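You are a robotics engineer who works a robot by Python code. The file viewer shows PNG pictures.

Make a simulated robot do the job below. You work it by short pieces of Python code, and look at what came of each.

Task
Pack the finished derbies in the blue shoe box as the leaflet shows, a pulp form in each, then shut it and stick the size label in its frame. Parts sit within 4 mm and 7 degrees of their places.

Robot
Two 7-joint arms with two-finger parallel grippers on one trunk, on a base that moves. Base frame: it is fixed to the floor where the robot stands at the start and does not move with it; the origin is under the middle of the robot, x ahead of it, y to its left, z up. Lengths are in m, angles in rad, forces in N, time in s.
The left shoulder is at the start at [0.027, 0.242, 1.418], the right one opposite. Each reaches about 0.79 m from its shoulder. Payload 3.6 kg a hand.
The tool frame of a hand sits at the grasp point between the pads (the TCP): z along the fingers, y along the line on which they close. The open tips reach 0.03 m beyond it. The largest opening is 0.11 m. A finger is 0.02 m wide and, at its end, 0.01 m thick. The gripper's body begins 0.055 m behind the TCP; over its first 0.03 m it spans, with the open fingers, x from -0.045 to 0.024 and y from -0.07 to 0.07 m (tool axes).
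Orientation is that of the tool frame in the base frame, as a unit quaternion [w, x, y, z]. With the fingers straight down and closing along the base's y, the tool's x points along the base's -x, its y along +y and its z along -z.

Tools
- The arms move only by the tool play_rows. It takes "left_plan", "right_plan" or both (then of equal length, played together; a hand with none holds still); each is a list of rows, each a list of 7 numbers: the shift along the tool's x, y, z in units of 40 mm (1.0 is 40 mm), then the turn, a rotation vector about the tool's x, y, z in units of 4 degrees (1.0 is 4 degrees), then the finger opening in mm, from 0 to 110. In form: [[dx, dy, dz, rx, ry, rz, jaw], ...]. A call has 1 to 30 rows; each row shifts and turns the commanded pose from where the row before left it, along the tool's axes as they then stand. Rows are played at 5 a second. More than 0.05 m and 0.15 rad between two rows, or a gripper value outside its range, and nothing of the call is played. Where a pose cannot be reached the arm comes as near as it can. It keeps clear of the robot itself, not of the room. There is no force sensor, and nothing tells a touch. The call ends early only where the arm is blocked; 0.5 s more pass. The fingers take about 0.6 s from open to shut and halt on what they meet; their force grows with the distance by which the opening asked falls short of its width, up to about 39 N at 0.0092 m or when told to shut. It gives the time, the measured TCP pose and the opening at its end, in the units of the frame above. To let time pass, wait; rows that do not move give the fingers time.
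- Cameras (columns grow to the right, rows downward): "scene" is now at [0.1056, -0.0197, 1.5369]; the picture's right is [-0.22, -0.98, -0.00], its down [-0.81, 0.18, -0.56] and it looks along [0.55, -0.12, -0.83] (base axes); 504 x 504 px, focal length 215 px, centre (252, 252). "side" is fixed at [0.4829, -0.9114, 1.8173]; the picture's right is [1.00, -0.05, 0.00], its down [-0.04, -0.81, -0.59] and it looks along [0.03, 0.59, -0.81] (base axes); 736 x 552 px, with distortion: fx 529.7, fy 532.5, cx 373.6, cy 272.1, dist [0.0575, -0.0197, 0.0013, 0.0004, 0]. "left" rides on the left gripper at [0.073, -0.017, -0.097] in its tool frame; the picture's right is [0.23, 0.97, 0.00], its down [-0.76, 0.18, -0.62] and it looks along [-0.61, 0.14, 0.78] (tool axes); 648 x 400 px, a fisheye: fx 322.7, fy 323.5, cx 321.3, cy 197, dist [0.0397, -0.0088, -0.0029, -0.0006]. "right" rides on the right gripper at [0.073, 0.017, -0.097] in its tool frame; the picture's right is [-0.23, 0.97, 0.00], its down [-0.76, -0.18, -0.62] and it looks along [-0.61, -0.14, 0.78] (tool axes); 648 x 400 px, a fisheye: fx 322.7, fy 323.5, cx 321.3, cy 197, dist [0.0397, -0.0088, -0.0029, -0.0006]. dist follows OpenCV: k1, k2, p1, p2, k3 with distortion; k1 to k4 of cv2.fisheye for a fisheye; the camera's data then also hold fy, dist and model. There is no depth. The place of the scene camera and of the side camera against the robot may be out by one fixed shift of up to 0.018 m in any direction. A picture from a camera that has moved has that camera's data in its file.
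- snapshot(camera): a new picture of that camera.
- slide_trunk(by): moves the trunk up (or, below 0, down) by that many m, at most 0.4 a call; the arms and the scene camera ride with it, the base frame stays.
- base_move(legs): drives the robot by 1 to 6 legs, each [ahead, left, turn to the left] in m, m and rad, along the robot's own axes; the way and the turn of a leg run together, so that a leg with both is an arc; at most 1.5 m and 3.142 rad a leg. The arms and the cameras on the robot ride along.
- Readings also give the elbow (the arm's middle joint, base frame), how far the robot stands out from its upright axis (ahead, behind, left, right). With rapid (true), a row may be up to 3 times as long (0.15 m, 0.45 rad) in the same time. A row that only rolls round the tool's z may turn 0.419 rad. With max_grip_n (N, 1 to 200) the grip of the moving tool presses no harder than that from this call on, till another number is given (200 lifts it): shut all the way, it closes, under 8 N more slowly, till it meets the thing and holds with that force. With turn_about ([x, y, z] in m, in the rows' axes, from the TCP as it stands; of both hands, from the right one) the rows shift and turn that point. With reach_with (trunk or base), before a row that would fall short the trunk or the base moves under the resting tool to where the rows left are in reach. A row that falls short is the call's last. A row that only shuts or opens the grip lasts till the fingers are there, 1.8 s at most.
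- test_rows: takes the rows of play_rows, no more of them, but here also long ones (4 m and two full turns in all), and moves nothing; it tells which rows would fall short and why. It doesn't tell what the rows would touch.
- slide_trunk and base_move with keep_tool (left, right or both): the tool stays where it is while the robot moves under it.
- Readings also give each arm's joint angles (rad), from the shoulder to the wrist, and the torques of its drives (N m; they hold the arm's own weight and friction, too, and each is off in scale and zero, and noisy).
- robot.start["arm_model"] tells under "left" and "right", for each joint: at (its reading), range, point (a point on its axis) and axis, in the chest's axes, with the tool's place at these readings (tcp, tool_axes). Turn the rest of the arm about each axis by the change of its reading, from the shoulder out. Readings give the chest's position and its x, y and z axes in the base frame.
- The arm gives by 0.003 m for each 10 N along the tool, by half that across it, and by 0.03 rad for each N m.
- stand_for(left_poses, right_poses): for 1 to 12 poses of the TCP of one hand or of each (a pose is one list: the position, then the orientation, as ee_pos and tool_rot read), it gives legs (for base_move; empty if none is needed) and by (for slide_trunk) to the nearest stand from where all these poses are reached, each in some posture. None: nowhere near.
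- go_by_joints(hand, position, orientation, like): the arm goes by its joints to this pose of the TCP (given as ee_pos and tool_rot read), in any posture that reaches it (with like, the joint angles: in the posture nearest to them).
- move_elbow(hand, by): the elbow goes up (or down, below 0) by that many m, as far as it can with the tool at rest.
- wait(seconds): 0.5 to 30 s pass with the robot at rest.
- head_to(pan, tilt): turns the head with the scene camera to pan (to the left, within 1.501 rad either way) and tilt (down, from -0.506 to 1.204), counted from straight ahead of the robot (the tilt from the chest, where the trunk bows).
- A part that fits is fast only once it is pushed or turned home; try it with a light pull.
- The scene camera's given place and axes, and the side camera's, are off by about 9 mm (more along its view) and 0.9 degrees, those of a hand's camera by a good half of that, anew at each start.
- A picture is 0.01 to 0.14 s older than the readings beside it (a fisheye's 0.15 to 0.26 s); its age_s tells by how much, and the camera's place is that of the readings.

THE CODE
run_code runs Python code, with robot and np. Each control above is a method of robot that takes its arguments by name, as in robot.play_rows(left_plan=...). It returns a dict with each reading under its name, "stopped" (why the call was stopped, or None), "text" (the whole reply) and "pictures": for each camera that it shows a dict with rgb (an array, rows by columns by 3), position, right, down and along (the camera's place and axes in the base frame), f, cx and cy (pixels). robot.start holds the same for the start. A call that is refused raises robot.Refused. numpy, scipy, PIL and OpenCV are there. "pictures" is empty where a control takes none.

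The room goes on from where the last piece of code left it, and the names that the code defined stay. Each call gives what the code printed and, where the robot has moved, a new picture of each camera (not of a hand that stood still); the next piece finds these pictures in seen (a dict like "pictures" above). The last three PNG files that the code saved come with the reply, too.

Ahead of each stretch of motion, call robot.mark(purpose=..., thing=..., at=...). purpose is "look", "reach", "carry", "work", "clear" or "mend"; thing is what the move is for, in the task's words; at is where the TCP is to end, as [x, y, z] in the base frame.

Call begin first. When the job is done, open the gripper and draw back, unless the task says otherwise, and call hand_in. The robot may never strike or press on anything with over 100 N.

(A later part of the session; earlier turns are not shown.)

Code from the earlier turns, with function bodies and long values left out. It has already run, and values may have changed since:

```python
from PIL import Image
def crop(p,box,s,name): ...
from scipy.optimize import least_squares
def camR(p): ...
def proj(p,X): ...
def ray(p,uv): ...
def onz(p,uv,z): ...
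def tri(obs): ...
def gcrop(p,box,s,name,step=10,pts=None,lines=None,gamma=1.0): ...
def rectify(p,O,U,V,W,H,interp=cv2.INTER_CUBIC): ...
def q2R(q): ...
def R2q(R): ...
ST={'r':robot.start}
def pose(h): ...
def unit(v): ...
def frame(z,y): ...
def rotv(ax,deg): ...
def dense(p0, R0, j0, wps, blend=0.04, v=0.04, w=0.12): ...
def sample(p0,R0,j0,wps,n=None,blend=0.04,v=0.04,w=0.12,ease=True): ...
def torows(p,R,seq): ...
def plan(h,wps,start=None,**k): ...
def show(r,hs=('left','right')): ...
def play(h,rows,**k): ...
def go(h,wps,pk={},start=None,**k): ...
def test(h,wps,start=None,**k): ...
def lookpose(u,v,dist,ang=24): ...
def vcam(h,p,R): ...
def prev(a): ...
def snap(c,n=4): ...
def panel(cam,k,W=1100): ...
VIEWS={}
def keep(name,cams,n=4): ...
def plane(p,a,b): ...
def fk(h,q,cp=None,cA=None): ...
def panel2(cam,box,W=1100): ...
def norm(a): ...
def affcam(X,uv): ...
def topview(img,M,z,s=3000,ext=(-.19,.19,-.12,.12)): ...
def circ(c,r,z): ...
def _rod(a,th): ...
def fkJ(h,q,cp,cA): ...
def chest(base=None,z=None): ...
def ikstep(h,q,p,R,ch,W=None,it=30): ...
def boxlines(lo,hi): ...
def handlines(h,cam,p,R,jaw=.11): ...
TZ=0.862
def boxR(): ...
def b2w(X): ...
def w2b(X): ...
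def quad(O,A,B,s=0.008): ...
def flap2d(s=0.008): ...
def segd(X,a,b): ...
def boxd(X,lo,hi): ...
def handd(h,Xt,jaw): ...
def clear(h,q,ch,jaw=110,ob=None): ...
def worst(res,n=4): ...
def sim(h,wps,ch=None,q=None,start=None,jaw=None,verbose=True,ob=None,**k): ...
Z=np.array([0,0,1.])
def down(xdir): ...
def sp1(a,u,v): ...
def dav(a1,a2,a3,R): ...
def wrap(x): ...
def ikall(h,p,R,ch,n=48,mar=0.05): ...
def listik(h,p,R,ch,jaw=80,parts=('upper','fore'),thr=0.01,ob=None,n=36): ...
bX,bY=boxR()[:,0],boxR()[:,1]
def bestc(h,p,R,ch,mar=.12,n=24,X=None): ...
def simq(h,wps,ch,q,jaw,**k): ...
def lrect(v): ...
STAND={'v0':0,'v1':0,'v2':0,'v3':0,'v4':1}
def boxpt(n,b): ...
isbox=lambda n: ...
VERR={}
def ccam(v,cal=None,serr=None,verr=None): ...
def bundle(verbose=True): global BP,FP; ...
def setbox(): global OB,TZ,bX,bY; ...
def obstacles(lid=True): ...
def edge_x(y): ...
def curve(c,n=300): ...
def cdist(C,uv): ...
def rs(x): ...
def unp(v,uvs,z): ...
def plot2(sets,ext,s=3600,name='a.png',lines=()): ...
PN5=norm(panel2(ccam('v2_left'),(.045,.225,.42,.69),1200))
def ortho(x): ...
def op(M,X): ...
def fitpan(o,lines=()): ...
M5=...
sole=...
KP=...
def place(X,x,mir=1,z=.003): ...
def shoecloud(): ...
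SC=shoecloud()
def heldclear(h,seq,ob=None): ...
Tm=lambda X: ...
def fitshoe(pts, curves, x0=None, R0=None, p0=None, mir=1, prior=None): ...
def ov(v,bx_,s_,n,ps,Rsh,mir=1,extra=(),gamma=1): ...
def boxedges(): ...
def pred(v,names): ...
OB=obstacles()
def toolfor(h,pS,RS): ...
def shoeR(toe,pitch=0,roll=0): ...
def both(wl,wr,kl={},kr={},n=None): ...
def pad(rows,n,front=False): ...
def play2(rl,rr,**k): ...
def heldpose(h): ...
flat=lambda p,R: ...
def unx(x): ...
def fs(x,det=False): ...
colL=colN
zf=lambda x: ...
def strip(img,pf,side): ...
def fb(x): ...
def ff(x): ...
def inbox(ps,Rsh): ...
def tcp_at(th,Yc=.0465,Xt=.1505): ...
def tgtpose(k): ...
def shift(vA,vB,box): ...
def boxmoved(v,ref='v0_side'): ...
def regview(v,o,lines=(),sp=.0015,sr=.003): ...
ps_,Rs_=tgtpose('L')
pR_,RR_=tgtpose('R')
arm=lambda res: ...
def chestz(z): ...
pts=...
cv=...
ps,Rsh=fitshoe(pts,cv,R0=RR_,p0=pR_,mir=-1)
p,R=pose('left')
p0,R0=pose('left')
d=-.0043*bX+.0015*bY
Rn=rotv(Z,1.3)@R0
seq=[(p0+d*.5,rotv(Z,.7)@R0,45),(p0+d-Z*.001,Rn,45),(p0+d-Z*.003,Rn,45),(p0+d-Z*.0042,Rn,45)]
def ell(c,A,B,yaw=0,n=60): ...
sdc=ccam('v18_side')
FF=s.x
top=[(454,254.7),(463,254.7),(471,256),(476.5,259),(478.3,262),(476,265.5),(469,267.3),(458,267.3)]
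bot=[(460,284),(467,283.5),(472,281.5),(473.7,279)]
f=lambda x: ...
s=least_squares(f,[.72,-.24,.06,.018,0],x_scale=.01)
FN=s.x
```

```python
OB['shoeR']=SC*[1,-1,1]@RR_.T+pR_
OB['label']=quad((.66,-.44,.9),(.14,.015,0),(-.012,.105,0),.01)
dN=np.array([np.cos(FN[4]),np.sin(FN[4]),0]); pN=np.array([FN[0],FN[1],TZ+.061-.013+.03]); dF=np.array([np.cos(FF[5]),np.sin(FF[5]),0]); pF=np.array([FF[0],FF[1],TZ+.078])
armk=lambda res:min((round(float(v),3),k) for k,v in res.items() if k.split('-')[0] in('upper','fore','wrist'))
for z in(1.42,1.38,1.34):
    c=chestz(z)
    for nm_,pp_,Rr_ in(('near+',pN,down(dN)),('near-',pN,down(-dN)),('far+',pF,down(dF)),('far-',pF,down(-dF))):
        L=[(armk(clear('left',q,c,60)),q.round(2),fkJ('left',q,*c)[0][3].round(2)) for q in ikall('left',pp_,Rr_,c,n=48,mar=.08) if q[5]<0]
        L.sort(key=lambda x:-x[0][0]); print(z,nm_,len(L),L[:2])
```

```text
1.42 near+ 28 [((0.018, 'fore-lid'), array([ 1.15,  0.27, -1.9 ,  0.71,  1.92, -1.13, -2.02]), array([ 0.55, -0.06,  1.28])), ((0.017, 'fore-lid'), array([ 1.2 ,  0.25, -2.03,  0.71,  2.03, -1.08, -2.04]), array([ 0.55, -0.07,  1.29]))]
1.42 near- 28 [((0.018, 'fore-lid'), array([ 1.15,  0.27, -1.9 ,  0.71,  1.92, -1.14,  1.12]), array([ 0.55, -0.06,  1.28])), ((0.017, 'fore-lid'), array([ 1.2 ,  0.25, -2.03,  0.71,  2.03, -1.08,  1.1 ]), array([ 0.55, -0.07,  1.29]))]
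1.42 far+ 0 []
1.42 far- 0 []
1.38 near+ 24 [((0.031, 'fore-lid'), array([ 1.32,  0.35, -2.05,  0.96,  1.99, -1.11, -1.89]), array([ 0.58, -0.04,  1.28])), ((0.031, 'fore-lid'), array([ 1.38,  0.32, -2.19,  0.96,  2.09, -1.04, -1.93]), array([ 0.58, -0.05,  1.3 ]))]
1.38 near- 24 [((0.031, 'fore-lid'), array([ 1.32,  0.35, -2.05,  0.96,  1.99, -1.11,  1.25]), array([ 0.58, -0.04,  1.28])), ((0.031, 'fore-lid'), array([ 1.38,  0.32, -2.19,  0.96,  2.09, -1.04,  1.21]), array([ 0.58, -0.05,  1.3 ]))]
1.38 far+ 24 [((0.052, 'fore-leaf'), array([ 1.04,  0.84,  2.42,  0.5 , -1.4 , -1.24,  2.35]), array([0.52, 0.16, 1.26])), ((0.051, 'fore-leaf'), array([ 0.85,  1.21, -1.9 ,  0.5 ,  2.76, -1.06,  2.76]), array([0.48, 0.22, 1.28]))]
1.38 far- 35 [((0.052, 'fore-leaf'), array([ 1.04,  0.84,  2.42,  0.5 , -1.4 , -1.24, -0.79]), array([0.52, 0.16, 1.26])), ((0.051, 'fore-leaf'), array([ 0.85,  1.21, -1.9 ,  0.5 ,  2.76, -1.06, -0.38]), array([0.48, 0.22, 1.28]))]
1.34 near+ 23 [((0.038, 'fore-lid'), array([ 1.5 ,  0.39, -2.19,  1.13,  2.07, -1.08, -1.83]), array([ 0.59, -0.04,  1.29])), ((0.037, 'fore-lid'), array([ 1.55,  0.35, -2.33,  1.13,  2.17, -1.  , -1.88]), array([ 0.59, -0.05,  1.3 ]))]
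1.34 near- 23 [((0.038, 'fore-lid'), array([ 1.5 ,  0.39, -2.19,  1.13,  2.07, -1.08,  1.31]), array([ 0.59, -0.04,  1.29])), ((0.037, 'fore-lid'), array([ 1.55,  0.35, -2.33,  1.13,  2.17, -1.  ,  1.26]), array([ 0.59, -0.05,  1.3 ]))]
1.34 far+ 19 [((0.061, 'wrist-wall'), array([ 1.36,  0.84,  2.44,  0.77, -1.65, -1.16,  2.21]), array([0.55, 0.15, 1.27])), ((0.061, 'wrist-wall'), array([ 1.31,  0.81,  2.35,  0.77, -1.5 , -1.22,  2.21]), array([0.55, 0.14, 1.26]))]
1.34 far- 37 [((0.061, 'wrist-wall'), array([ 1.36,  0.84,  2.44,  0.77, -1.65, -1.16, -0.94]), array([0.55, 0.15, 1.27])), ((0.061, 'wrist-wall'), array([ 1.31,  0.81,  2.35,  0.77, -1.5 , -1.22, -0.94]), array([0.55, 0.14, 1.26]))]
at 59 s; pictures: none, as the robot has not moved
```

```python
qL=np.array(ST['r']['left_joint angles']); p0,R0=pose('left')
plB=b2w([-.0947,.0478,.106]); plF=b2w([.0947,-.0477,.106]); Rb=down(-bX)
def S(wp,c,q,jaw,**k):
    q,e,m,W=sim('left',wp,c,q,jaw=jaw,verbose=False,**k); W={k:v for k,v in W.items() if not k.endswith('table') and 'shoe' not in k}
    print('   e %.3f lim %.2f'%(e,m),q.round(2),fkJ('left',q,*c)[0][3].round(2),[(kk,round(float(v[0]),3),v[1]) for kk,v in sorted(W.items(),key=lambda x:x[1][0])[:4]]); return q
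for z in(1.42,1.37):
    print(z)
    q=S([(p0+Z*.17,None),([.49,-.17,1.27],None),([.58,-.04,1.27],rotv(Z,25)@R0),([.715,-.08,1.2],down(-dN))],chest(),qL,80,blend=.06)
    c=chestz(z); pp_,RR=fkJ('left',q,*chest())[2:4]; q,_=ikstep('left',q,pp_+Z*(z-1.422),RR,c)
    q=S([(pN+[0,.03,.14],None),(pN+Z*.07,None),(pN,None)],c,q,60)
    for nm_,pl_,pl2 in(('B',plB,plF),('F',plF,plB)):
        print('  near ->',nm_)
        q1=S([(pN+Z*.1,None),([.715,-.08,1.2],None),([.60,-.04,1.25],rotv(Z,-30)@down(-dN)),([.50,-.16,1.24],Rb),(pl_+Z*.13,None),(pl_,None)],c,q,36,blend=.06)
        q2=S([(pl_+Z*.13,None),([.50,-.16,1.22],None),([.60,.05,1.22],None),(pF+[0,-.03,.22],down(-dF)),(pF,None)],c,q1,60,blend=.06)
        q3=S([(pF+Z*.3,None),([.60,.05,1.24],Rb),([.50,-.16,1.22],None),(pl2+Z*.13,None),(pl2,None)],c,q2,36,blend=.06)
```

```text
1.42
   e 0.000 lim 0.14 [ 1.34  1.02 -1.33  1.66  2.09 -1.97  1.58] [0.55 0.16 1.38] [('fing-box', 0.003, 0), ('body-box', 0.021, 0), ('fore-lid', 0.034, 5), ('fing-lid', 0.043, 11)]
   e 0.000 lim 0.68 [ 0.98  0.28 -1.37  0.71  1.54 -1.36  1.16] [ 0.53 -0.05  1.25] [('fore-lid', 0.004, 9), ('cam-lid', 0.02, 8), ('fore-leaf', 0.048, 9), ('fing-label', 0.051, 9)]
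  near -> B
   e 0.000 lim 0.14 [ 0.73  0.4  -1.29  1.55  1.34 -1.76  0.6 ] [0.5  0.01 1.2 ] [('wrist-lid', -0.001, 26), ('fore-lid', 0.002, 23), ('body-lid', 0.003, 27), ('cam-lid', 0.02, 1)]
   e 0.016 lim 0.00 [ 0.62  0.94 -1.26  0.03  2.46 -1.25 -0.47] [0.49 0.16 1.25] [('wrist-lid', -0.001, 0), ('fore-lid', 0.003, 2), ('body-lid', 0.003, 0), ('fing-box', 0.013, 0)]
   e 2.732 lim 0.00 [ 2.97  2.57  2.36  0.03  1.97 -1.4  -3.  ] [0.31 0.15 1.15] [('fing-post', 0.003, 26), ('wrist-leaf', 0.009, 36), ('fore-leaf', 0.019, 36), ('flange-leaf', 0.032, 36)]
  near -> F
   e 0.000 lim 0.09 [ 0.89 -0.31 -1.42  0.73  1.31 -1.57  0.53] [ 0.43 -0.2   1.24] [('fore-lid', 0.017, 0), ('cam-lid', 0.02, 1), ('fing-box', 0.023, 31), ('upper-lid', 0.033, 26)]
   e 0.022 lim 0.00 [ 0.62  0.93 -1.    0.03  2.2  -1.27 -0.46] [0.49 0.16 1.26] [('fing-box', 0.013, 0), ('fore-lid', 0.03, 5), ('body-lid', 0.033, 11), ('cam-leaf', 0.033, 34)]
   e 1.960 lim 0.00 [-1.15  2.57  0.65  1.84  1.44 -0.73  0.91] [0.58 0.04 1.5 ] [('body-lid', -0.018, 28), ('flange-lid', -0.013, 28), ('fing-lid', -0.007, 28), ('cam-lid', 0.005, 28)]
1.37
   e 0.000 lim 0.14 [ 1.34  1.02 -1.33  1.66  2.09 -1.97  1.58] [0.55 0.16 1.38] [('fing-box', 0.003, 0), ('body-box', 0.021, 0), ('fore-lid', 0.034, 5), ('fing-lid', 0.043, 11)]
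   e 0.000 lim 0.80 [ 1.04  0.42 -1.37  1.    1.59 -1.51  1.36] [ 0.55 -0.02  1.22] [('fore-lid', 0.008, 8), ('cam-lid', 0.02, 7), ('fore-leaf', 0.029, 8), ('upper-leaf', 0.041, 8)]
  near -> B
   e 0.000 lim 0.15 [ 0.77  0.43 -1.22  1.71  1.47 -1.96  0.74] [0.51 0.01 1.16] [('fore-lid', -0.003, 23), ('wrist-lid', -0.001, 26), ('body-lid', 0.003, 27), ('upper-leaf', 0.003, 27)]
   e 0.000 lim 0.10 [ 0.7   1.27 -1.51  0.59  2.47 -1.1  -0.27] [0.47 0.23 1.28] [('fore-lid', -0.002, 2), ('wrist-lid', -0.001, 0), ('body-lid', 0.003, 0), ('upper-leaf', 0.004, 0)]
   e 0.000 lim 0.10 [ 0.88 -0.25 -1.26  0.99  1.31 -1.86  0.7 ] [ 0.44 -0.19  1.18] [('fore-lid', 0.014, 29), ('upper-lid', 0.022, 31), ('fing-box', 0.023, 36), ('body-lid', 0.032, 24)]
  near -> F
   e 0.000 lim 0.14 [ 0.94 -0.23 -1.37  0.99  1.4  -1.79  0.72] [ 0.46 -0.19  1.19] [('fore-lid', 0.011, 25), ('upper-lid', 0.013, 26), ('cam-lid', 0.02, 1), ('fing-box', 0.023, 31)]
   e 0.000 lim 0.10 [ 0.66  1.27 -1.43  0.59  2.43 -1.11 -0.25] [0.47 0.23 1.27] [('fore-lid', 0.012, 5), ('fing-box', 0.013, 0), ('upper-lid', 0.019, 4), ('body-lid', 0.033, 11)]
   e 0.000 lim 0.10 [ 0.58  0.34 -0.96  1.71  1.4  -2.17  0.7 ] [0.47 0.   1.12] [('wrist-lid', -0.001, 31), ('fore-lid', 0.002, 28), ('body-lid', 0.003, 32), ('upper-leaf', 0.004, 29)]
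at 59 s; pictures: none, as the robot has not moved
```

```python
def clear(h,q,ch,jaw=110,ob=None):
    pts,axs,t,R,J=fkJ(h,q,*ch); res={}
    for n,X in (ob or OB).items():
        D={'upper':np.minimum(segd(X,pts[1],pts[3])-.055,np.linalg.norm(X-pts[3],axis=1)-.06),'fore':np.minimum(segd(X,pts[3],pts[4]),segd(X,pts[4],pts[5]))-.043,'wrist':np.linalg.norm(X-pts[5],axis=1)-.057}
        D.update(handd(h,(X-t)@R,jaw))
        for k,d in D.items(): res[k+'-'+n]=d.min()
    return res
hvN=np.array([pN[0]+.003,pN[1]+.02,1.10])
wp=[(p0+Z*.06+bY*.001,None,80),(p0+Z*.17,None,80),([.49,-.17,1.27],None,70),([.58,-.04,1.27],rotv(Z,25)@R0,64),([.72,-.08,1.22],down(-dN),64),(hvN,None,64)]
kw=dict(blend=[.02,.06,.06,.06,.06])
q,e,m,W=sim('left',wp,jaw=80,**kw)
c=chestz(1.37); q,_=ikstep('left',q,hvN-Z*.052,down(-dN),c); sim('left',[(pN+Z*.06,None),(pN,None)],c,q,jaw=64)
robot.mark(purpose='clear',thing='right derby',at=(p0+Z*.17).tolist())
r=play('left',[[0,0,0,0,0,0,80.5]])
rl=plan('left',wp,**kw); print(len(rl))
```

```text
29 rows err 0.0000 lim 0.14 dq 0.14 q [ 1.21  0.58 -1.37  1.3   1.82 -1.78  1.57] elbow [0.572 0.032 1.326] [('fing-shoeR', 0.002, 0), ('fing-box', 0.004, 0), ('fing-shoeL', 0.017, 0), ('fore-lid', 0.021, 5), ('body-box', 0.021, 0)]
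5 rows err 0.0000 lim 0.82 dq 0.10 q [ 1.05  0.42 -1.37  1.    1.59 -1.51  1.36] elbow [ 0.555 -0.015  1.217] [('cam-lid', 0.02, 4), ('fore-lid', 0.023, 4), ('fore-leaf', 0.038, 4), ('upper-leaf', 0.044, 4), ('fing-table', 0.048, 4)]
t 59.5 stopped: None base [0.153, -0.2067, -0.431] chest [0.1572, -0.2073, 1.4224]
left [0.4611, -0.4013, 0.9085] [0.0, 0.657, 0.754, 0.001] open 0.0809 elbow [0.4569, -0.1295, 1.2048] q [0.805, -0.061, -1.538, 1.038, 1.271, -1.501, 0.637] tq [13.3, -4.33, 5.12, 3.31, 0.11, 0.05, -0.06]
29
at 59 s; pictures: scene, left, side
```

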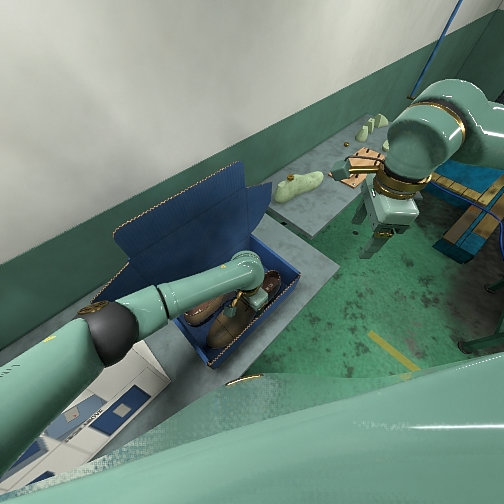

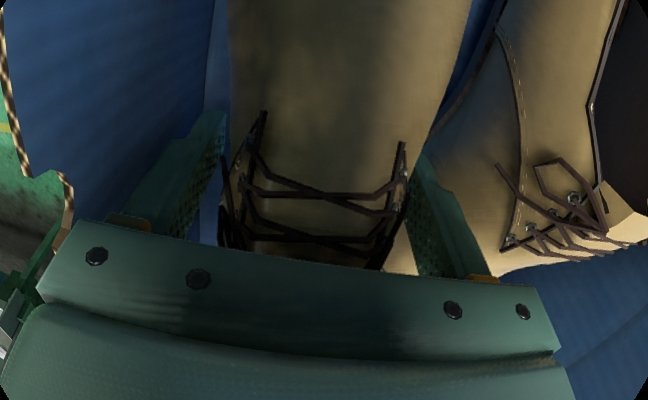

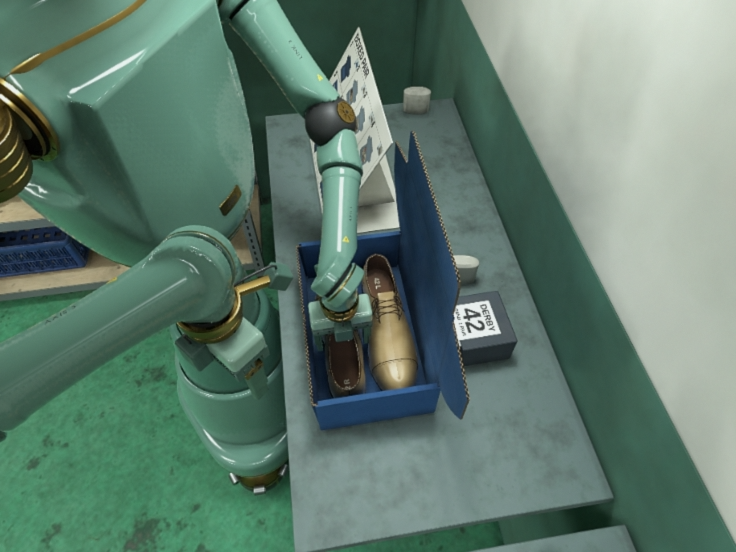

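```python
STAND['v19']=2; keep('v19',('left','side','scene')); boxmoved('v19_side','v18_side')
A=gcrop(VIEWS['v18_side'],(290,230,380,435),5,None,gamma=.7); B=gcrop(VIEWS['v19_side'],(290,230,380,435),5,None,gamma=.7)
Image.fromarray(np.hstack([A,B])).save('a.png')
A=gcrop(VIEWS['v18_left'],(0,0,260,300),2.5,None,gamma=.6); B=gcrop(VIEWS['v19_left'],(0,0,260,300),2.5,None,gamma=.6)
Image.fromarray(np.hstack([A,B])).save('b.png')
A=gcrop(VIEWS['v18_scene'],(195,260,310,380),6,None,gamma=.6); B=gcrop(VIEWS['v19_scene'],(195,260,310,380),6,None,gamma=.6)
Image.fromarray(np.hstack([A,B])).save('c.png')
```

```text
box shift px: FR (array([-3.15,  0.61]), 0.958) BR (array([-0.01,  0.01]), 0.999) FL (array([-2.88,  0.22]), 0.979)
at 59 s; pictures: a.png, b.png, c.png
```

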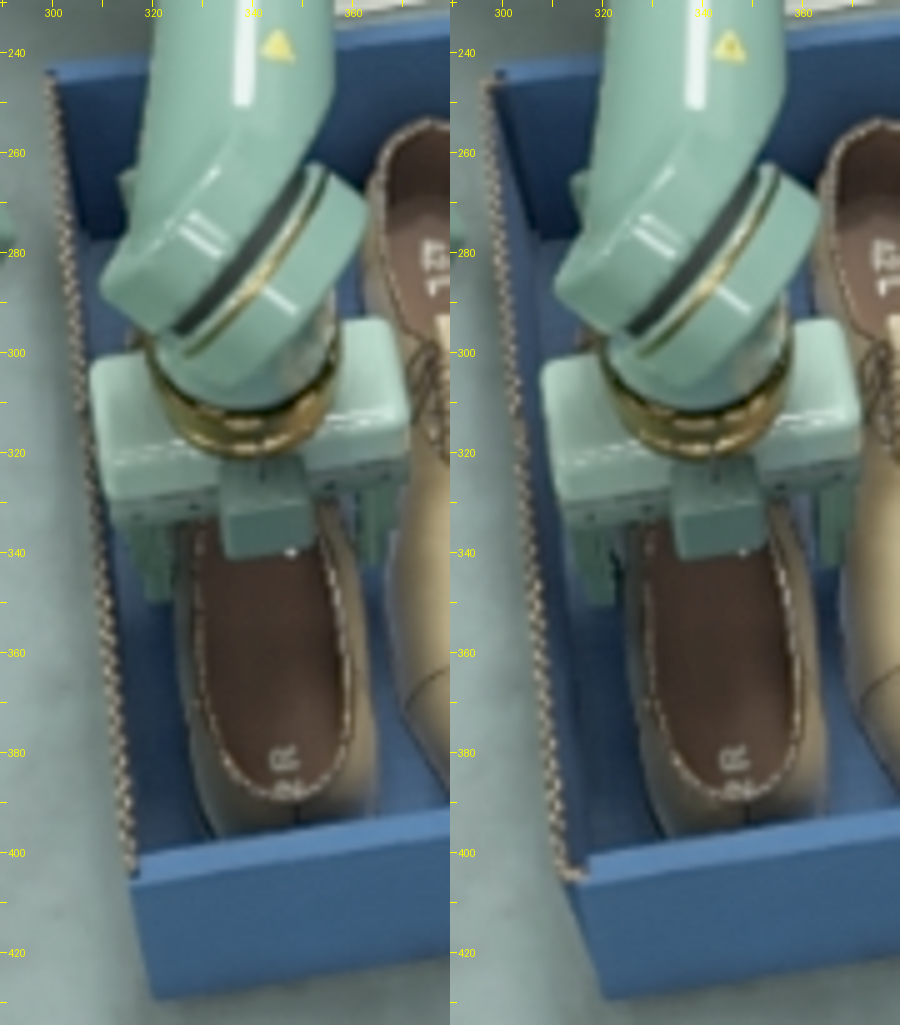

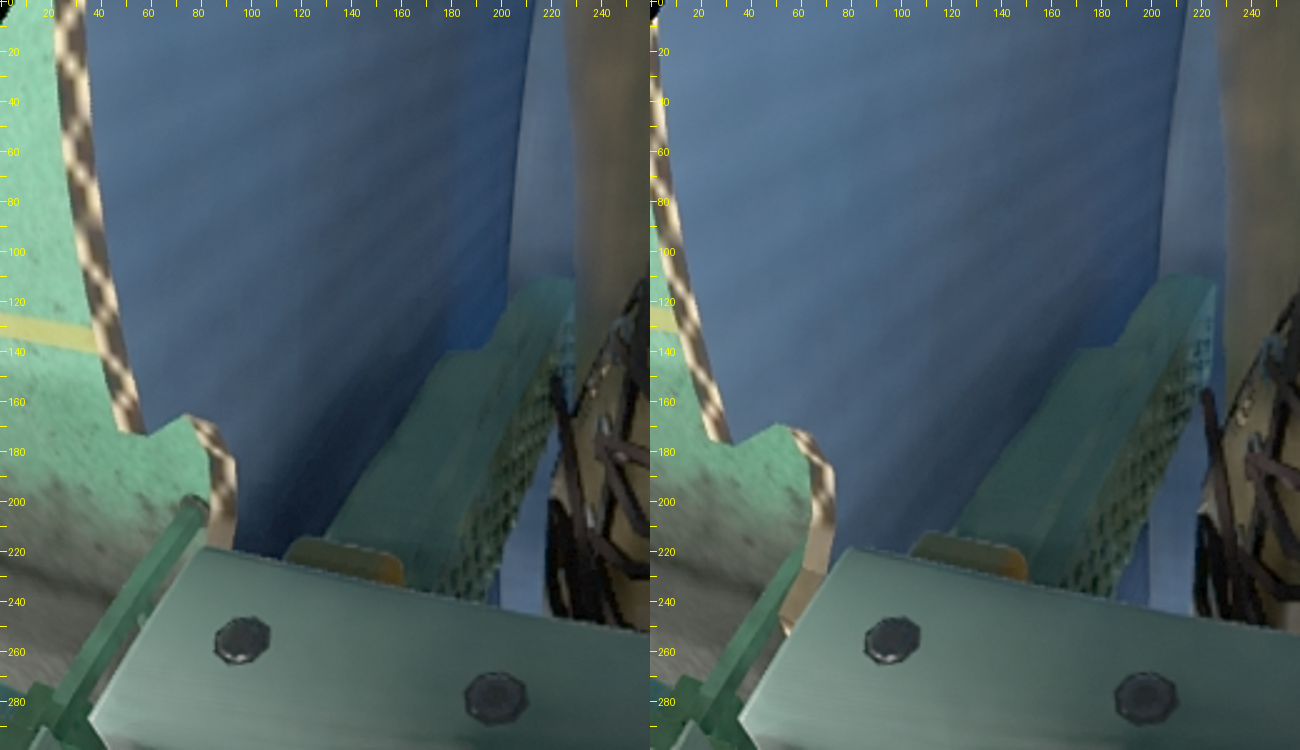

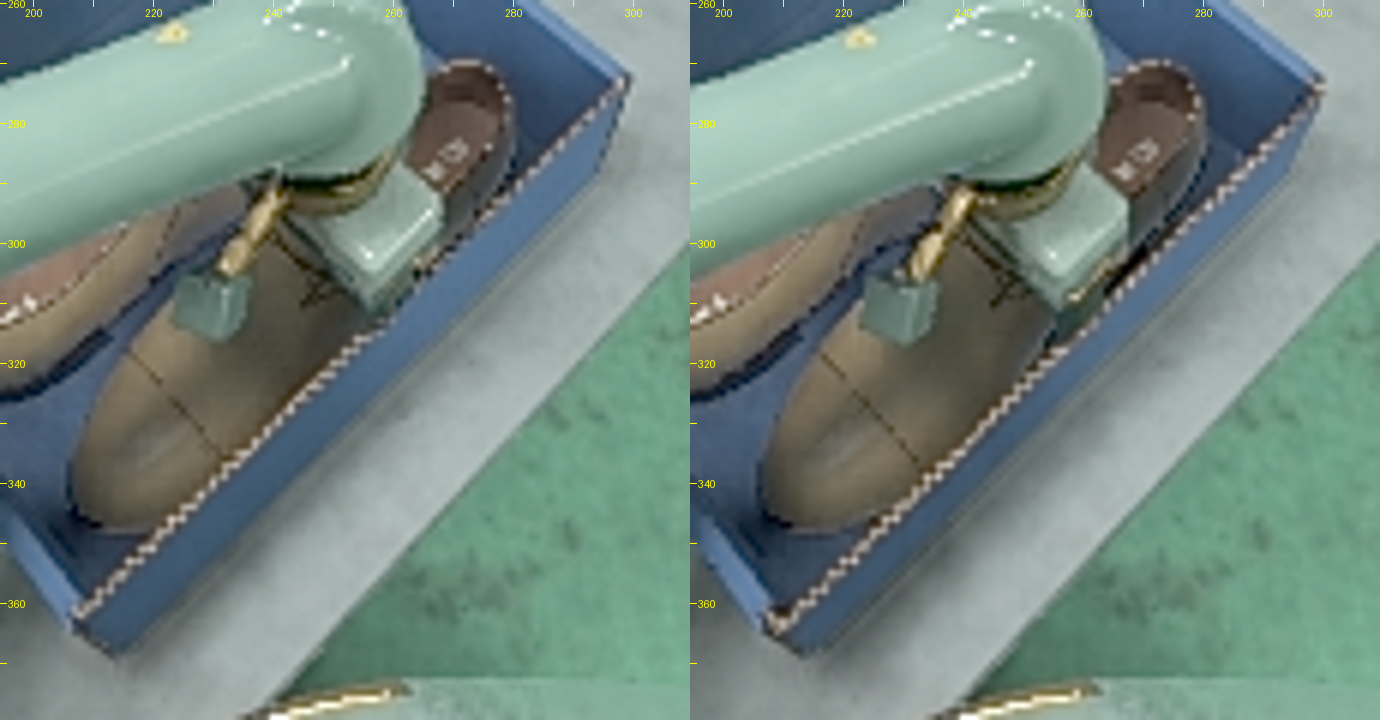

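```python
p1,R1=pose('left')
robot.mark(purpose='clear',thing='right derby',at=(p1+Z*.2).tolist())
wp=[(p1+Z*.07,None,80.5),(p1+Z*.2+[-.005,.04,0],None,80.5)]
sim('left',wp,v=.035)
r=go('left',wp,v=.035,blend=.03)
STAND['v20']=2; keep('v20',('left','side','scene')); boxmoved('v20_side','v18_side')
A=gcrop(VIEWS['v18_side'],(290,230,380,435),5,None,gamma=.7); B=gcrop(VIEWS['v20_side'],(290,230,380,435),5,None,gamma=.7)
Image.fromarray(np.hstack([A,B])).save('a.png')
ov('v20_left',(130,0,580,300),3,'b.png',pR_,RR_,mir=-1,extra=boxedges()+[curve(colL)@Rs_.T+ps_,sole@Rs_.T+ps_],gamma=.7)
```

```text
8 rows err 0.0000 lim 0.36 dq 0.12 q [ 1.12  0.19 -1.47  1.77  1.81 -2.04  1.22] elbow [ 0.542 -0.085  1.284] [('fing-shoeR', 0.001, 0), ('fing-box', 0.005, 0), ('fing-shoeL', 0.01, 0), ('body-box', 0.015, 0), ('body-shoeR', 0.021, 0)]
t 61.5 stopped: None base [0.153, -0.2067, -0.431] chest [0.157, -0.2072, 1.4224]
left [0.4566, -0.3614, 1.1079] [0.0, 0.656, 0.755, -0.001] open 0.0809 elbow [0.5399, -0.0849, 1.2865] q [1.129, 0.194, -1.48, 1.772, 1.805, -2.028, 1.213] tq [15.29, -1.71, 6.91, 2.87, 0.1, -0.06, 0.0]
box shift px: FR (array([-3.02,  0.64]), 0.948) BR (array([0.  , 0.02]), 0.999) FL (array([-3.69, -3.64]), 0.922)
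at 61 s; pictures: scene, left, side, a.png, b.png
```

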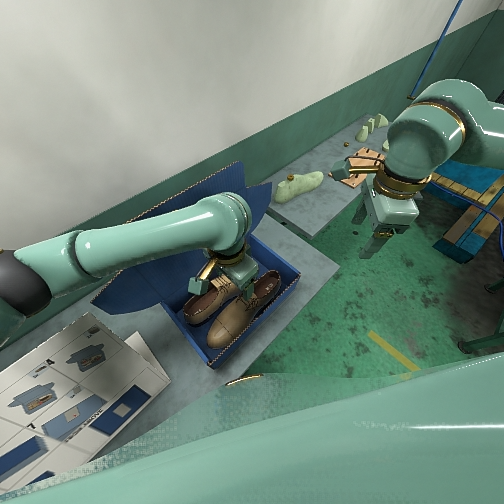

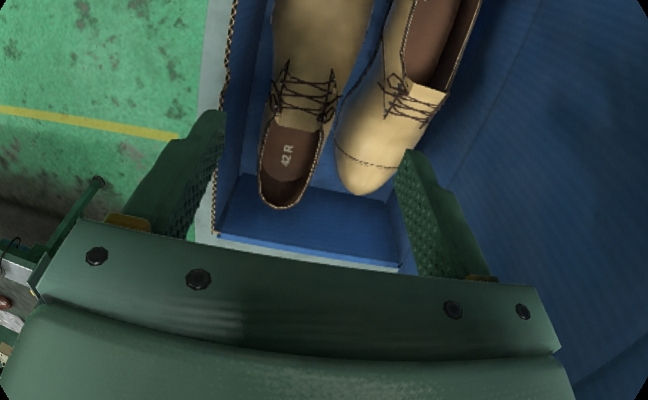

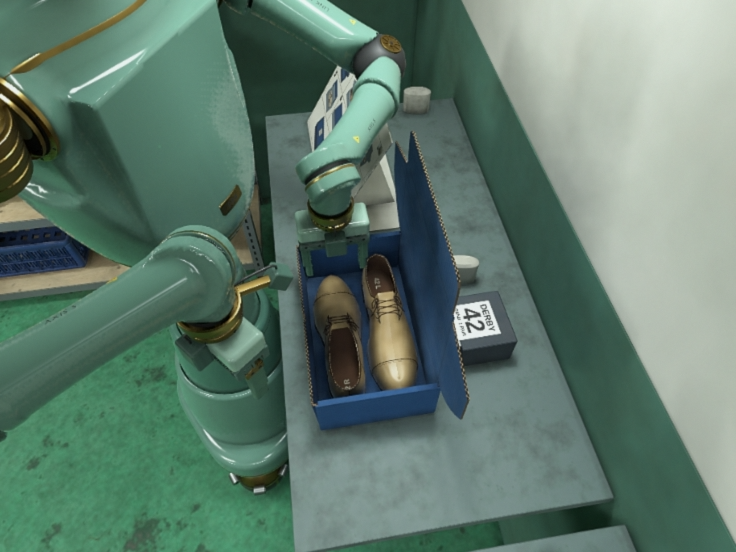

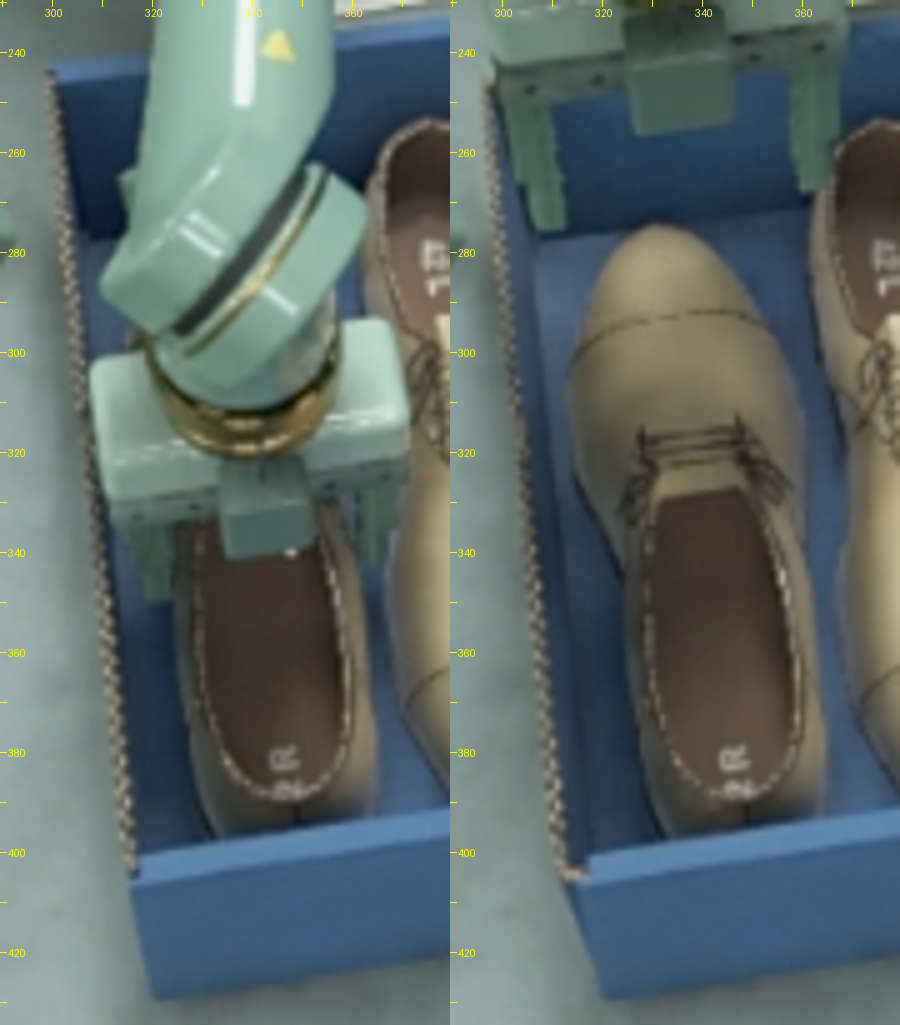

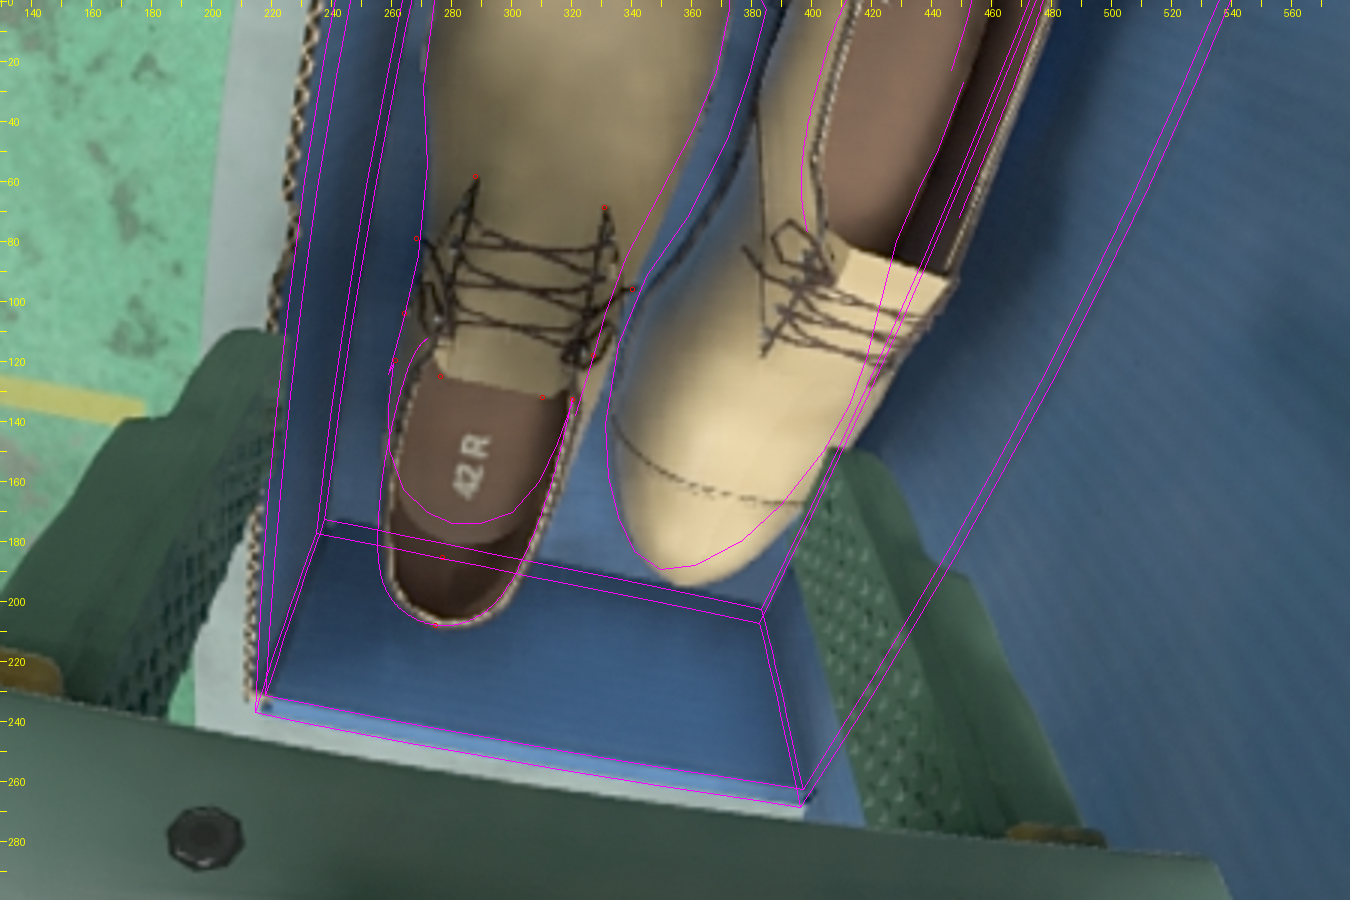

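```python
p0,R0=pose('left')
wp=[([.49,-.17,1.27],None,70),([.58,-.04,1.27],rotv(Z,25)@R0,64),([.72,-.08,1.22],down(-dN),64),(hvN,None,64)]
q,e,m,W=sim('left',wp,blend=.06)
robot.mark(purpose='reach',thing='near pulp form',at=pN.tolist())
r=go('left',wp,blend=.06); print(hvN)
assert not r['stopped']
STAND['v21']=2; keep('v21',('left','side','scene'))
def formlines(c,yaw,A=.0375,B=.018,Hh=.061): return [ell([c[0],c[1],c[2]+Hh],A,B,yaw),ell(c,A,B,yaw)]
c=ccam('v21_left'); gcrop(VIEWS['v21_left'],(150,0,520,290),3.5,'a.png',gamma=.8,lines=[proj(c,l) for l in formlines([FN[0],FN[1],TZ],FN[4])])
```

```text
23 rows err 0.0000 lim 0.14 dq 0.14 q [ 1.23  0.59 -1.4   1.3   1.83 -1.76  1.56] elbow [0.574 0.032 1.33 ] [('cam-lid', 0.025, 22), ('fore-lid', 0.027, 0), ('fing-lid', 0.05, 5), ('body-lid', 0.059, 4), ('wrist-lid', 0.076, 22)]
t 67.0 stopped: None base [0.153, -0.2067, -0.431] chest [0.156, -0.2076, 1.4213]
left [0.7182, -0.2144, 1.1018] [0.003, 0.06, 0.998, 0.001] open 0.0653 elbow [0.5739, 0.0325, 1.3369] q [1.264, 0.599, -1.457, 1.326, 1.85, -1.724, 1.567] tq [18.17, 0.98, 6.86, 0.8, 0.07, -0.04, -0.02]
[ 0.7198 -0.2149  1.1   ]
at 67 s; pictures: scene, left, side, a.png
```

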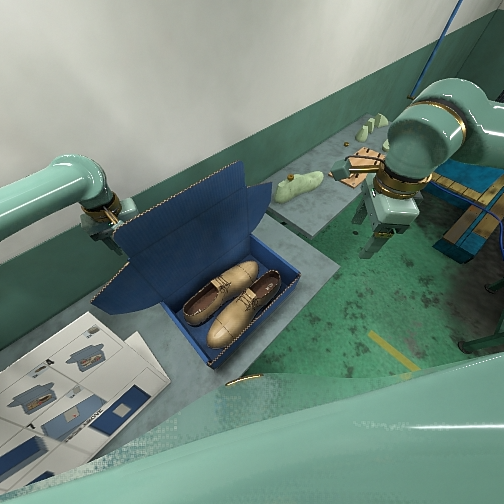

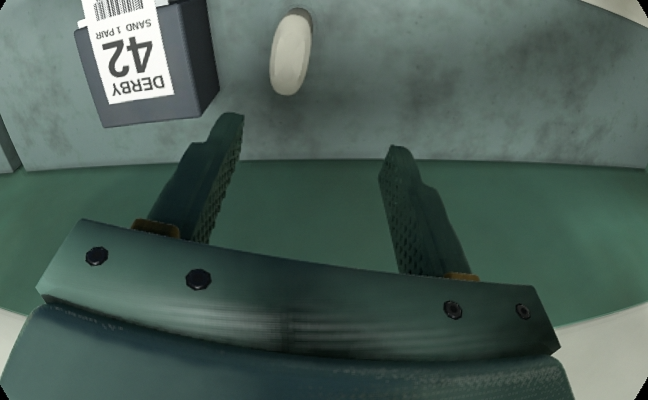

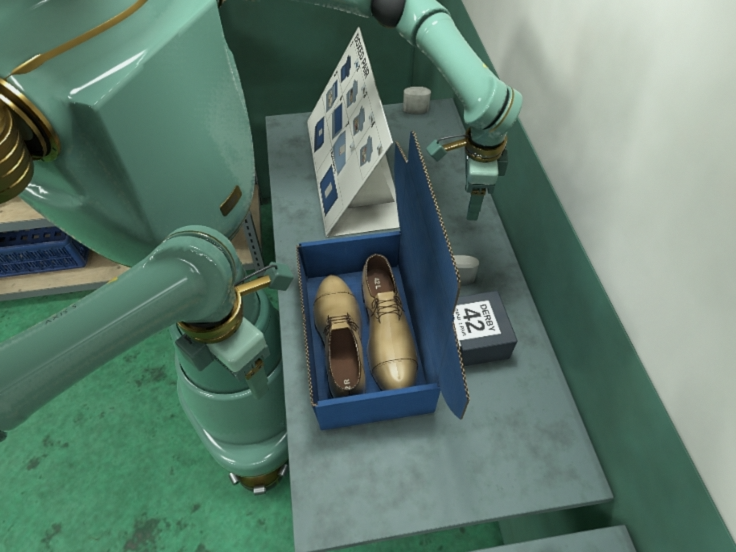

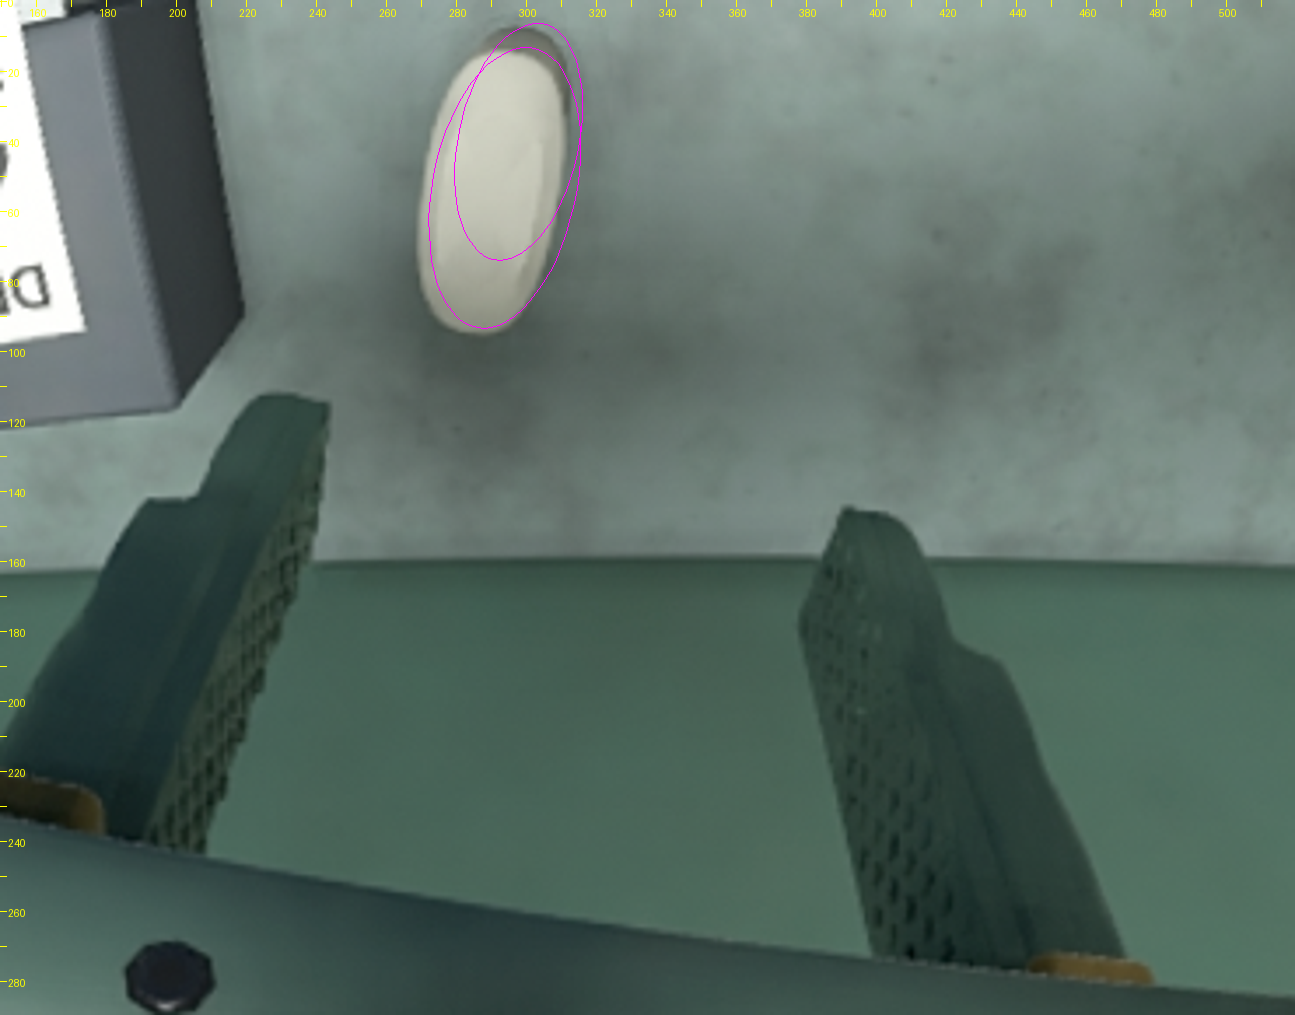

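```python
def sell(c,A,B,yaw=0,e=2.5,n=120):
    t=np.linspace(0,2*np.pi,n); return np.c_[A*np.sign(np.cos(t))*np.abs(np.cos(t))**(2/e),B*np.sign(np.sin(t))*np.abs(np.sin(t))**(2/e),0*t]@_rod(Z,yaw).T+c
c=ccam('v21_left')
t21=[(294,14),(303,17),(309,25),(311,40),(309.5,60),(305,78),(298,90),(288,94.7),(278,92),(271,84),(268.5,70),(270,50),(275,30),(283,18)]; b21=[(292,9.5),(300,7.5),(307,10.5),(311,18)]
top=[(454,254.7),(463,254.7),(471,256),(476.5,259),(478.3,262),(476,265.5),(469,267.3),(458,267.3)]; bot=[(460,284),(467,283.5),(472,281.5),(473.7,279)]
def f(x):
    T=sell([x[0],x[1],TZ+x[2]],x[3],x[4],x[5],x[6]); B=sell([x[0],x[1],TZ+.002],x[3],x[4],x[5],x[6])
    return np.r_[cdist(proj(c,T),t21),cdist(proj(c,B),b21)*.5,cdist(proj(sdc,T),top),cdist(proj(sdc,B),bot)]
s=least_squares(f,[FN[0],FN[1],.06,.0375,.018,FN[4],2.5],x_scale=[.01]*5+[.1,1]); print(s.x,np.degrees(s.x[5]),s.fun.round(1)); FN2=s.x
gcrop(VIEWS['v21_left'],(65,0,230,135),7,'a.png',gamma=.8)
gcrop(VIEWS['v5_right'],(0,0,135,200),6,'b.png',gamma=.7)
gcrop(VIEWS['v8_right'],(0,0,75,150),7,'c.png',gamma=.7)
```

```text
[ 0.7171 -0.2378  0.065   0.0366  0.0175 -0.0658  2.4159] -3.767768991648706 [ 0.3  0.1  0.1 -0.4  0.1  0.3  0.4  0.3 -0.   0.6  0.4  0.1 -0.  -0.1
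 -0.6 -0.1 -0.1 -0.2 -0.  -0.2 -0.5 -1.  -0.4 -0.1 -0.1 -0.2 -0.6 -0.5
 -0.7 -0.3]
at 67 s; pictures: a.png, b.png, c.png
```

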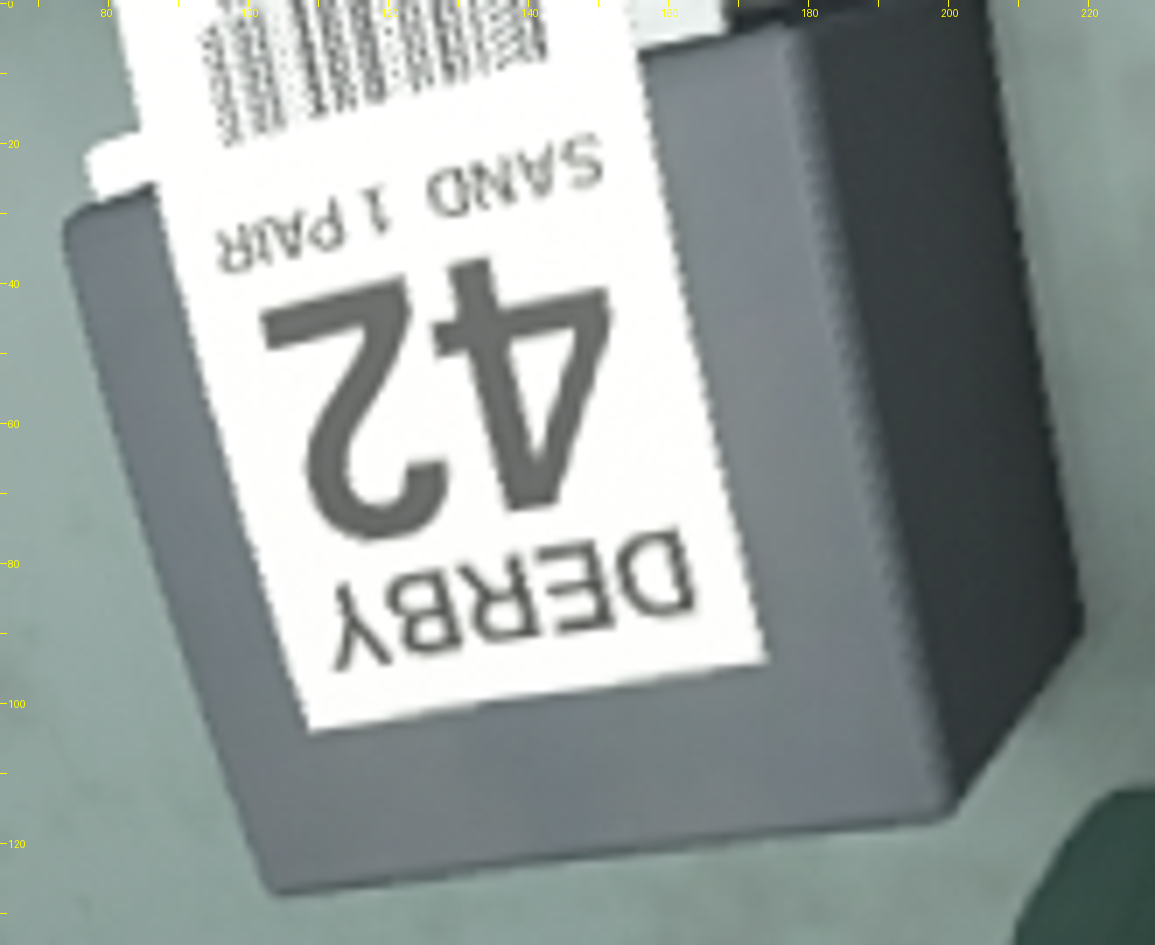

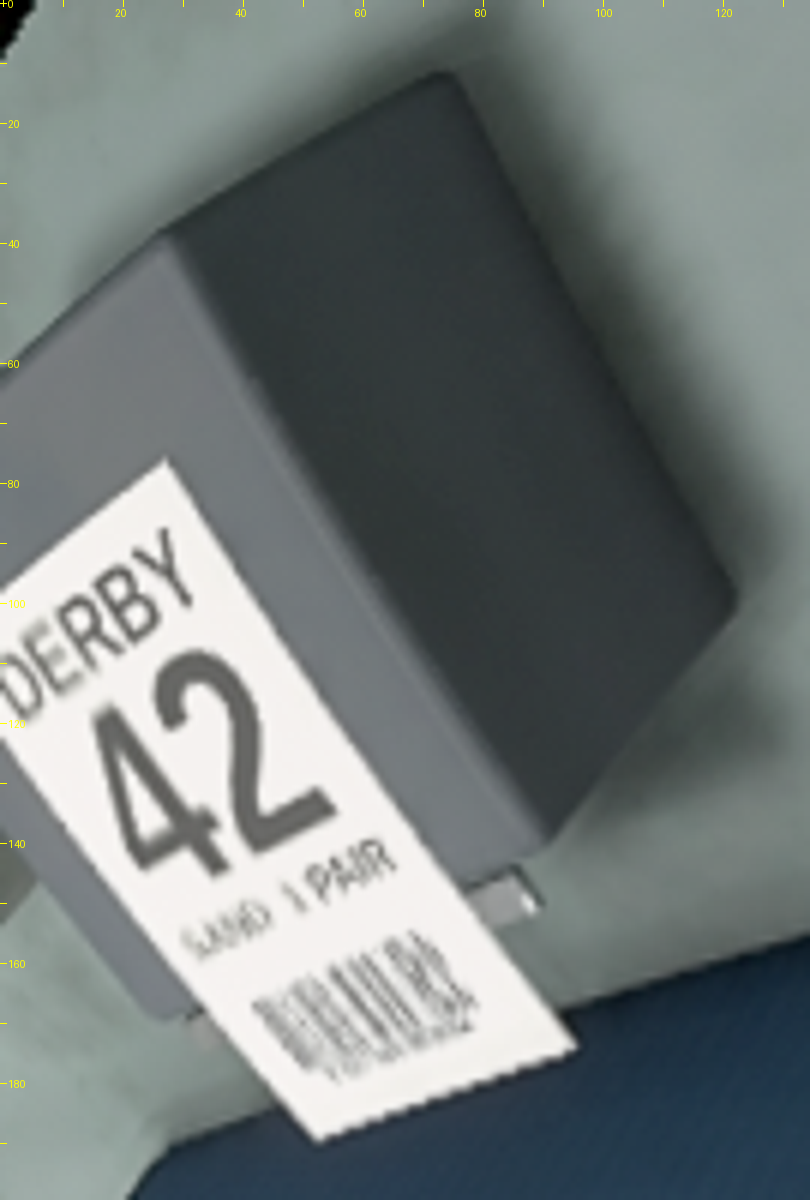

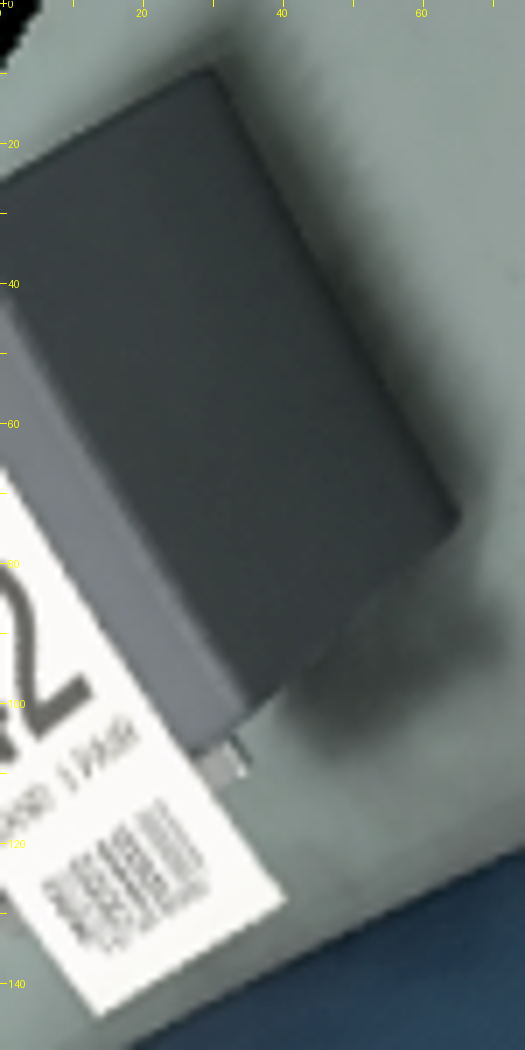

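```python
import inspect
print(list(VIEWS.keys())[-12:])
for k in ['v21_left','v21_side','v21_scene']:
    if k in VIEWS: print(k, VIEWS[k]['rgb'].shape)
a=robot.snapshot(camera='side'); b=robot.snapshot(camera='left'); c=robot.snapshot(camera='scene')
Image.fromarray(a['pictures']['side']['rgb']).resize((1472,1104),Image.LANCZOS).save('a.png')
Image.fromarray(b['pictures']['left']['rgb']).resize((1296,800),Image.LANCZOS).save('b.png')
Image.fromarray(c['pictures']['scene']['rgb']).resize((1008,1008),Image.LANCZOS).save('c.png')
```

```text
['v18_left', 'v18_side', 'v18_scene', 'v19_left', 'v19_side', 'v19_scene', 'v20_left', 'v20_side', 'v20_scene', 'v21_left', 'v21_side', 'v21_scene']
v21_left (400, 648, 3)
v21_side (552, 736, 3)
v21_scene (504, 504, 3)
at 67 s; pictures: a.png, b.png, c.png
```

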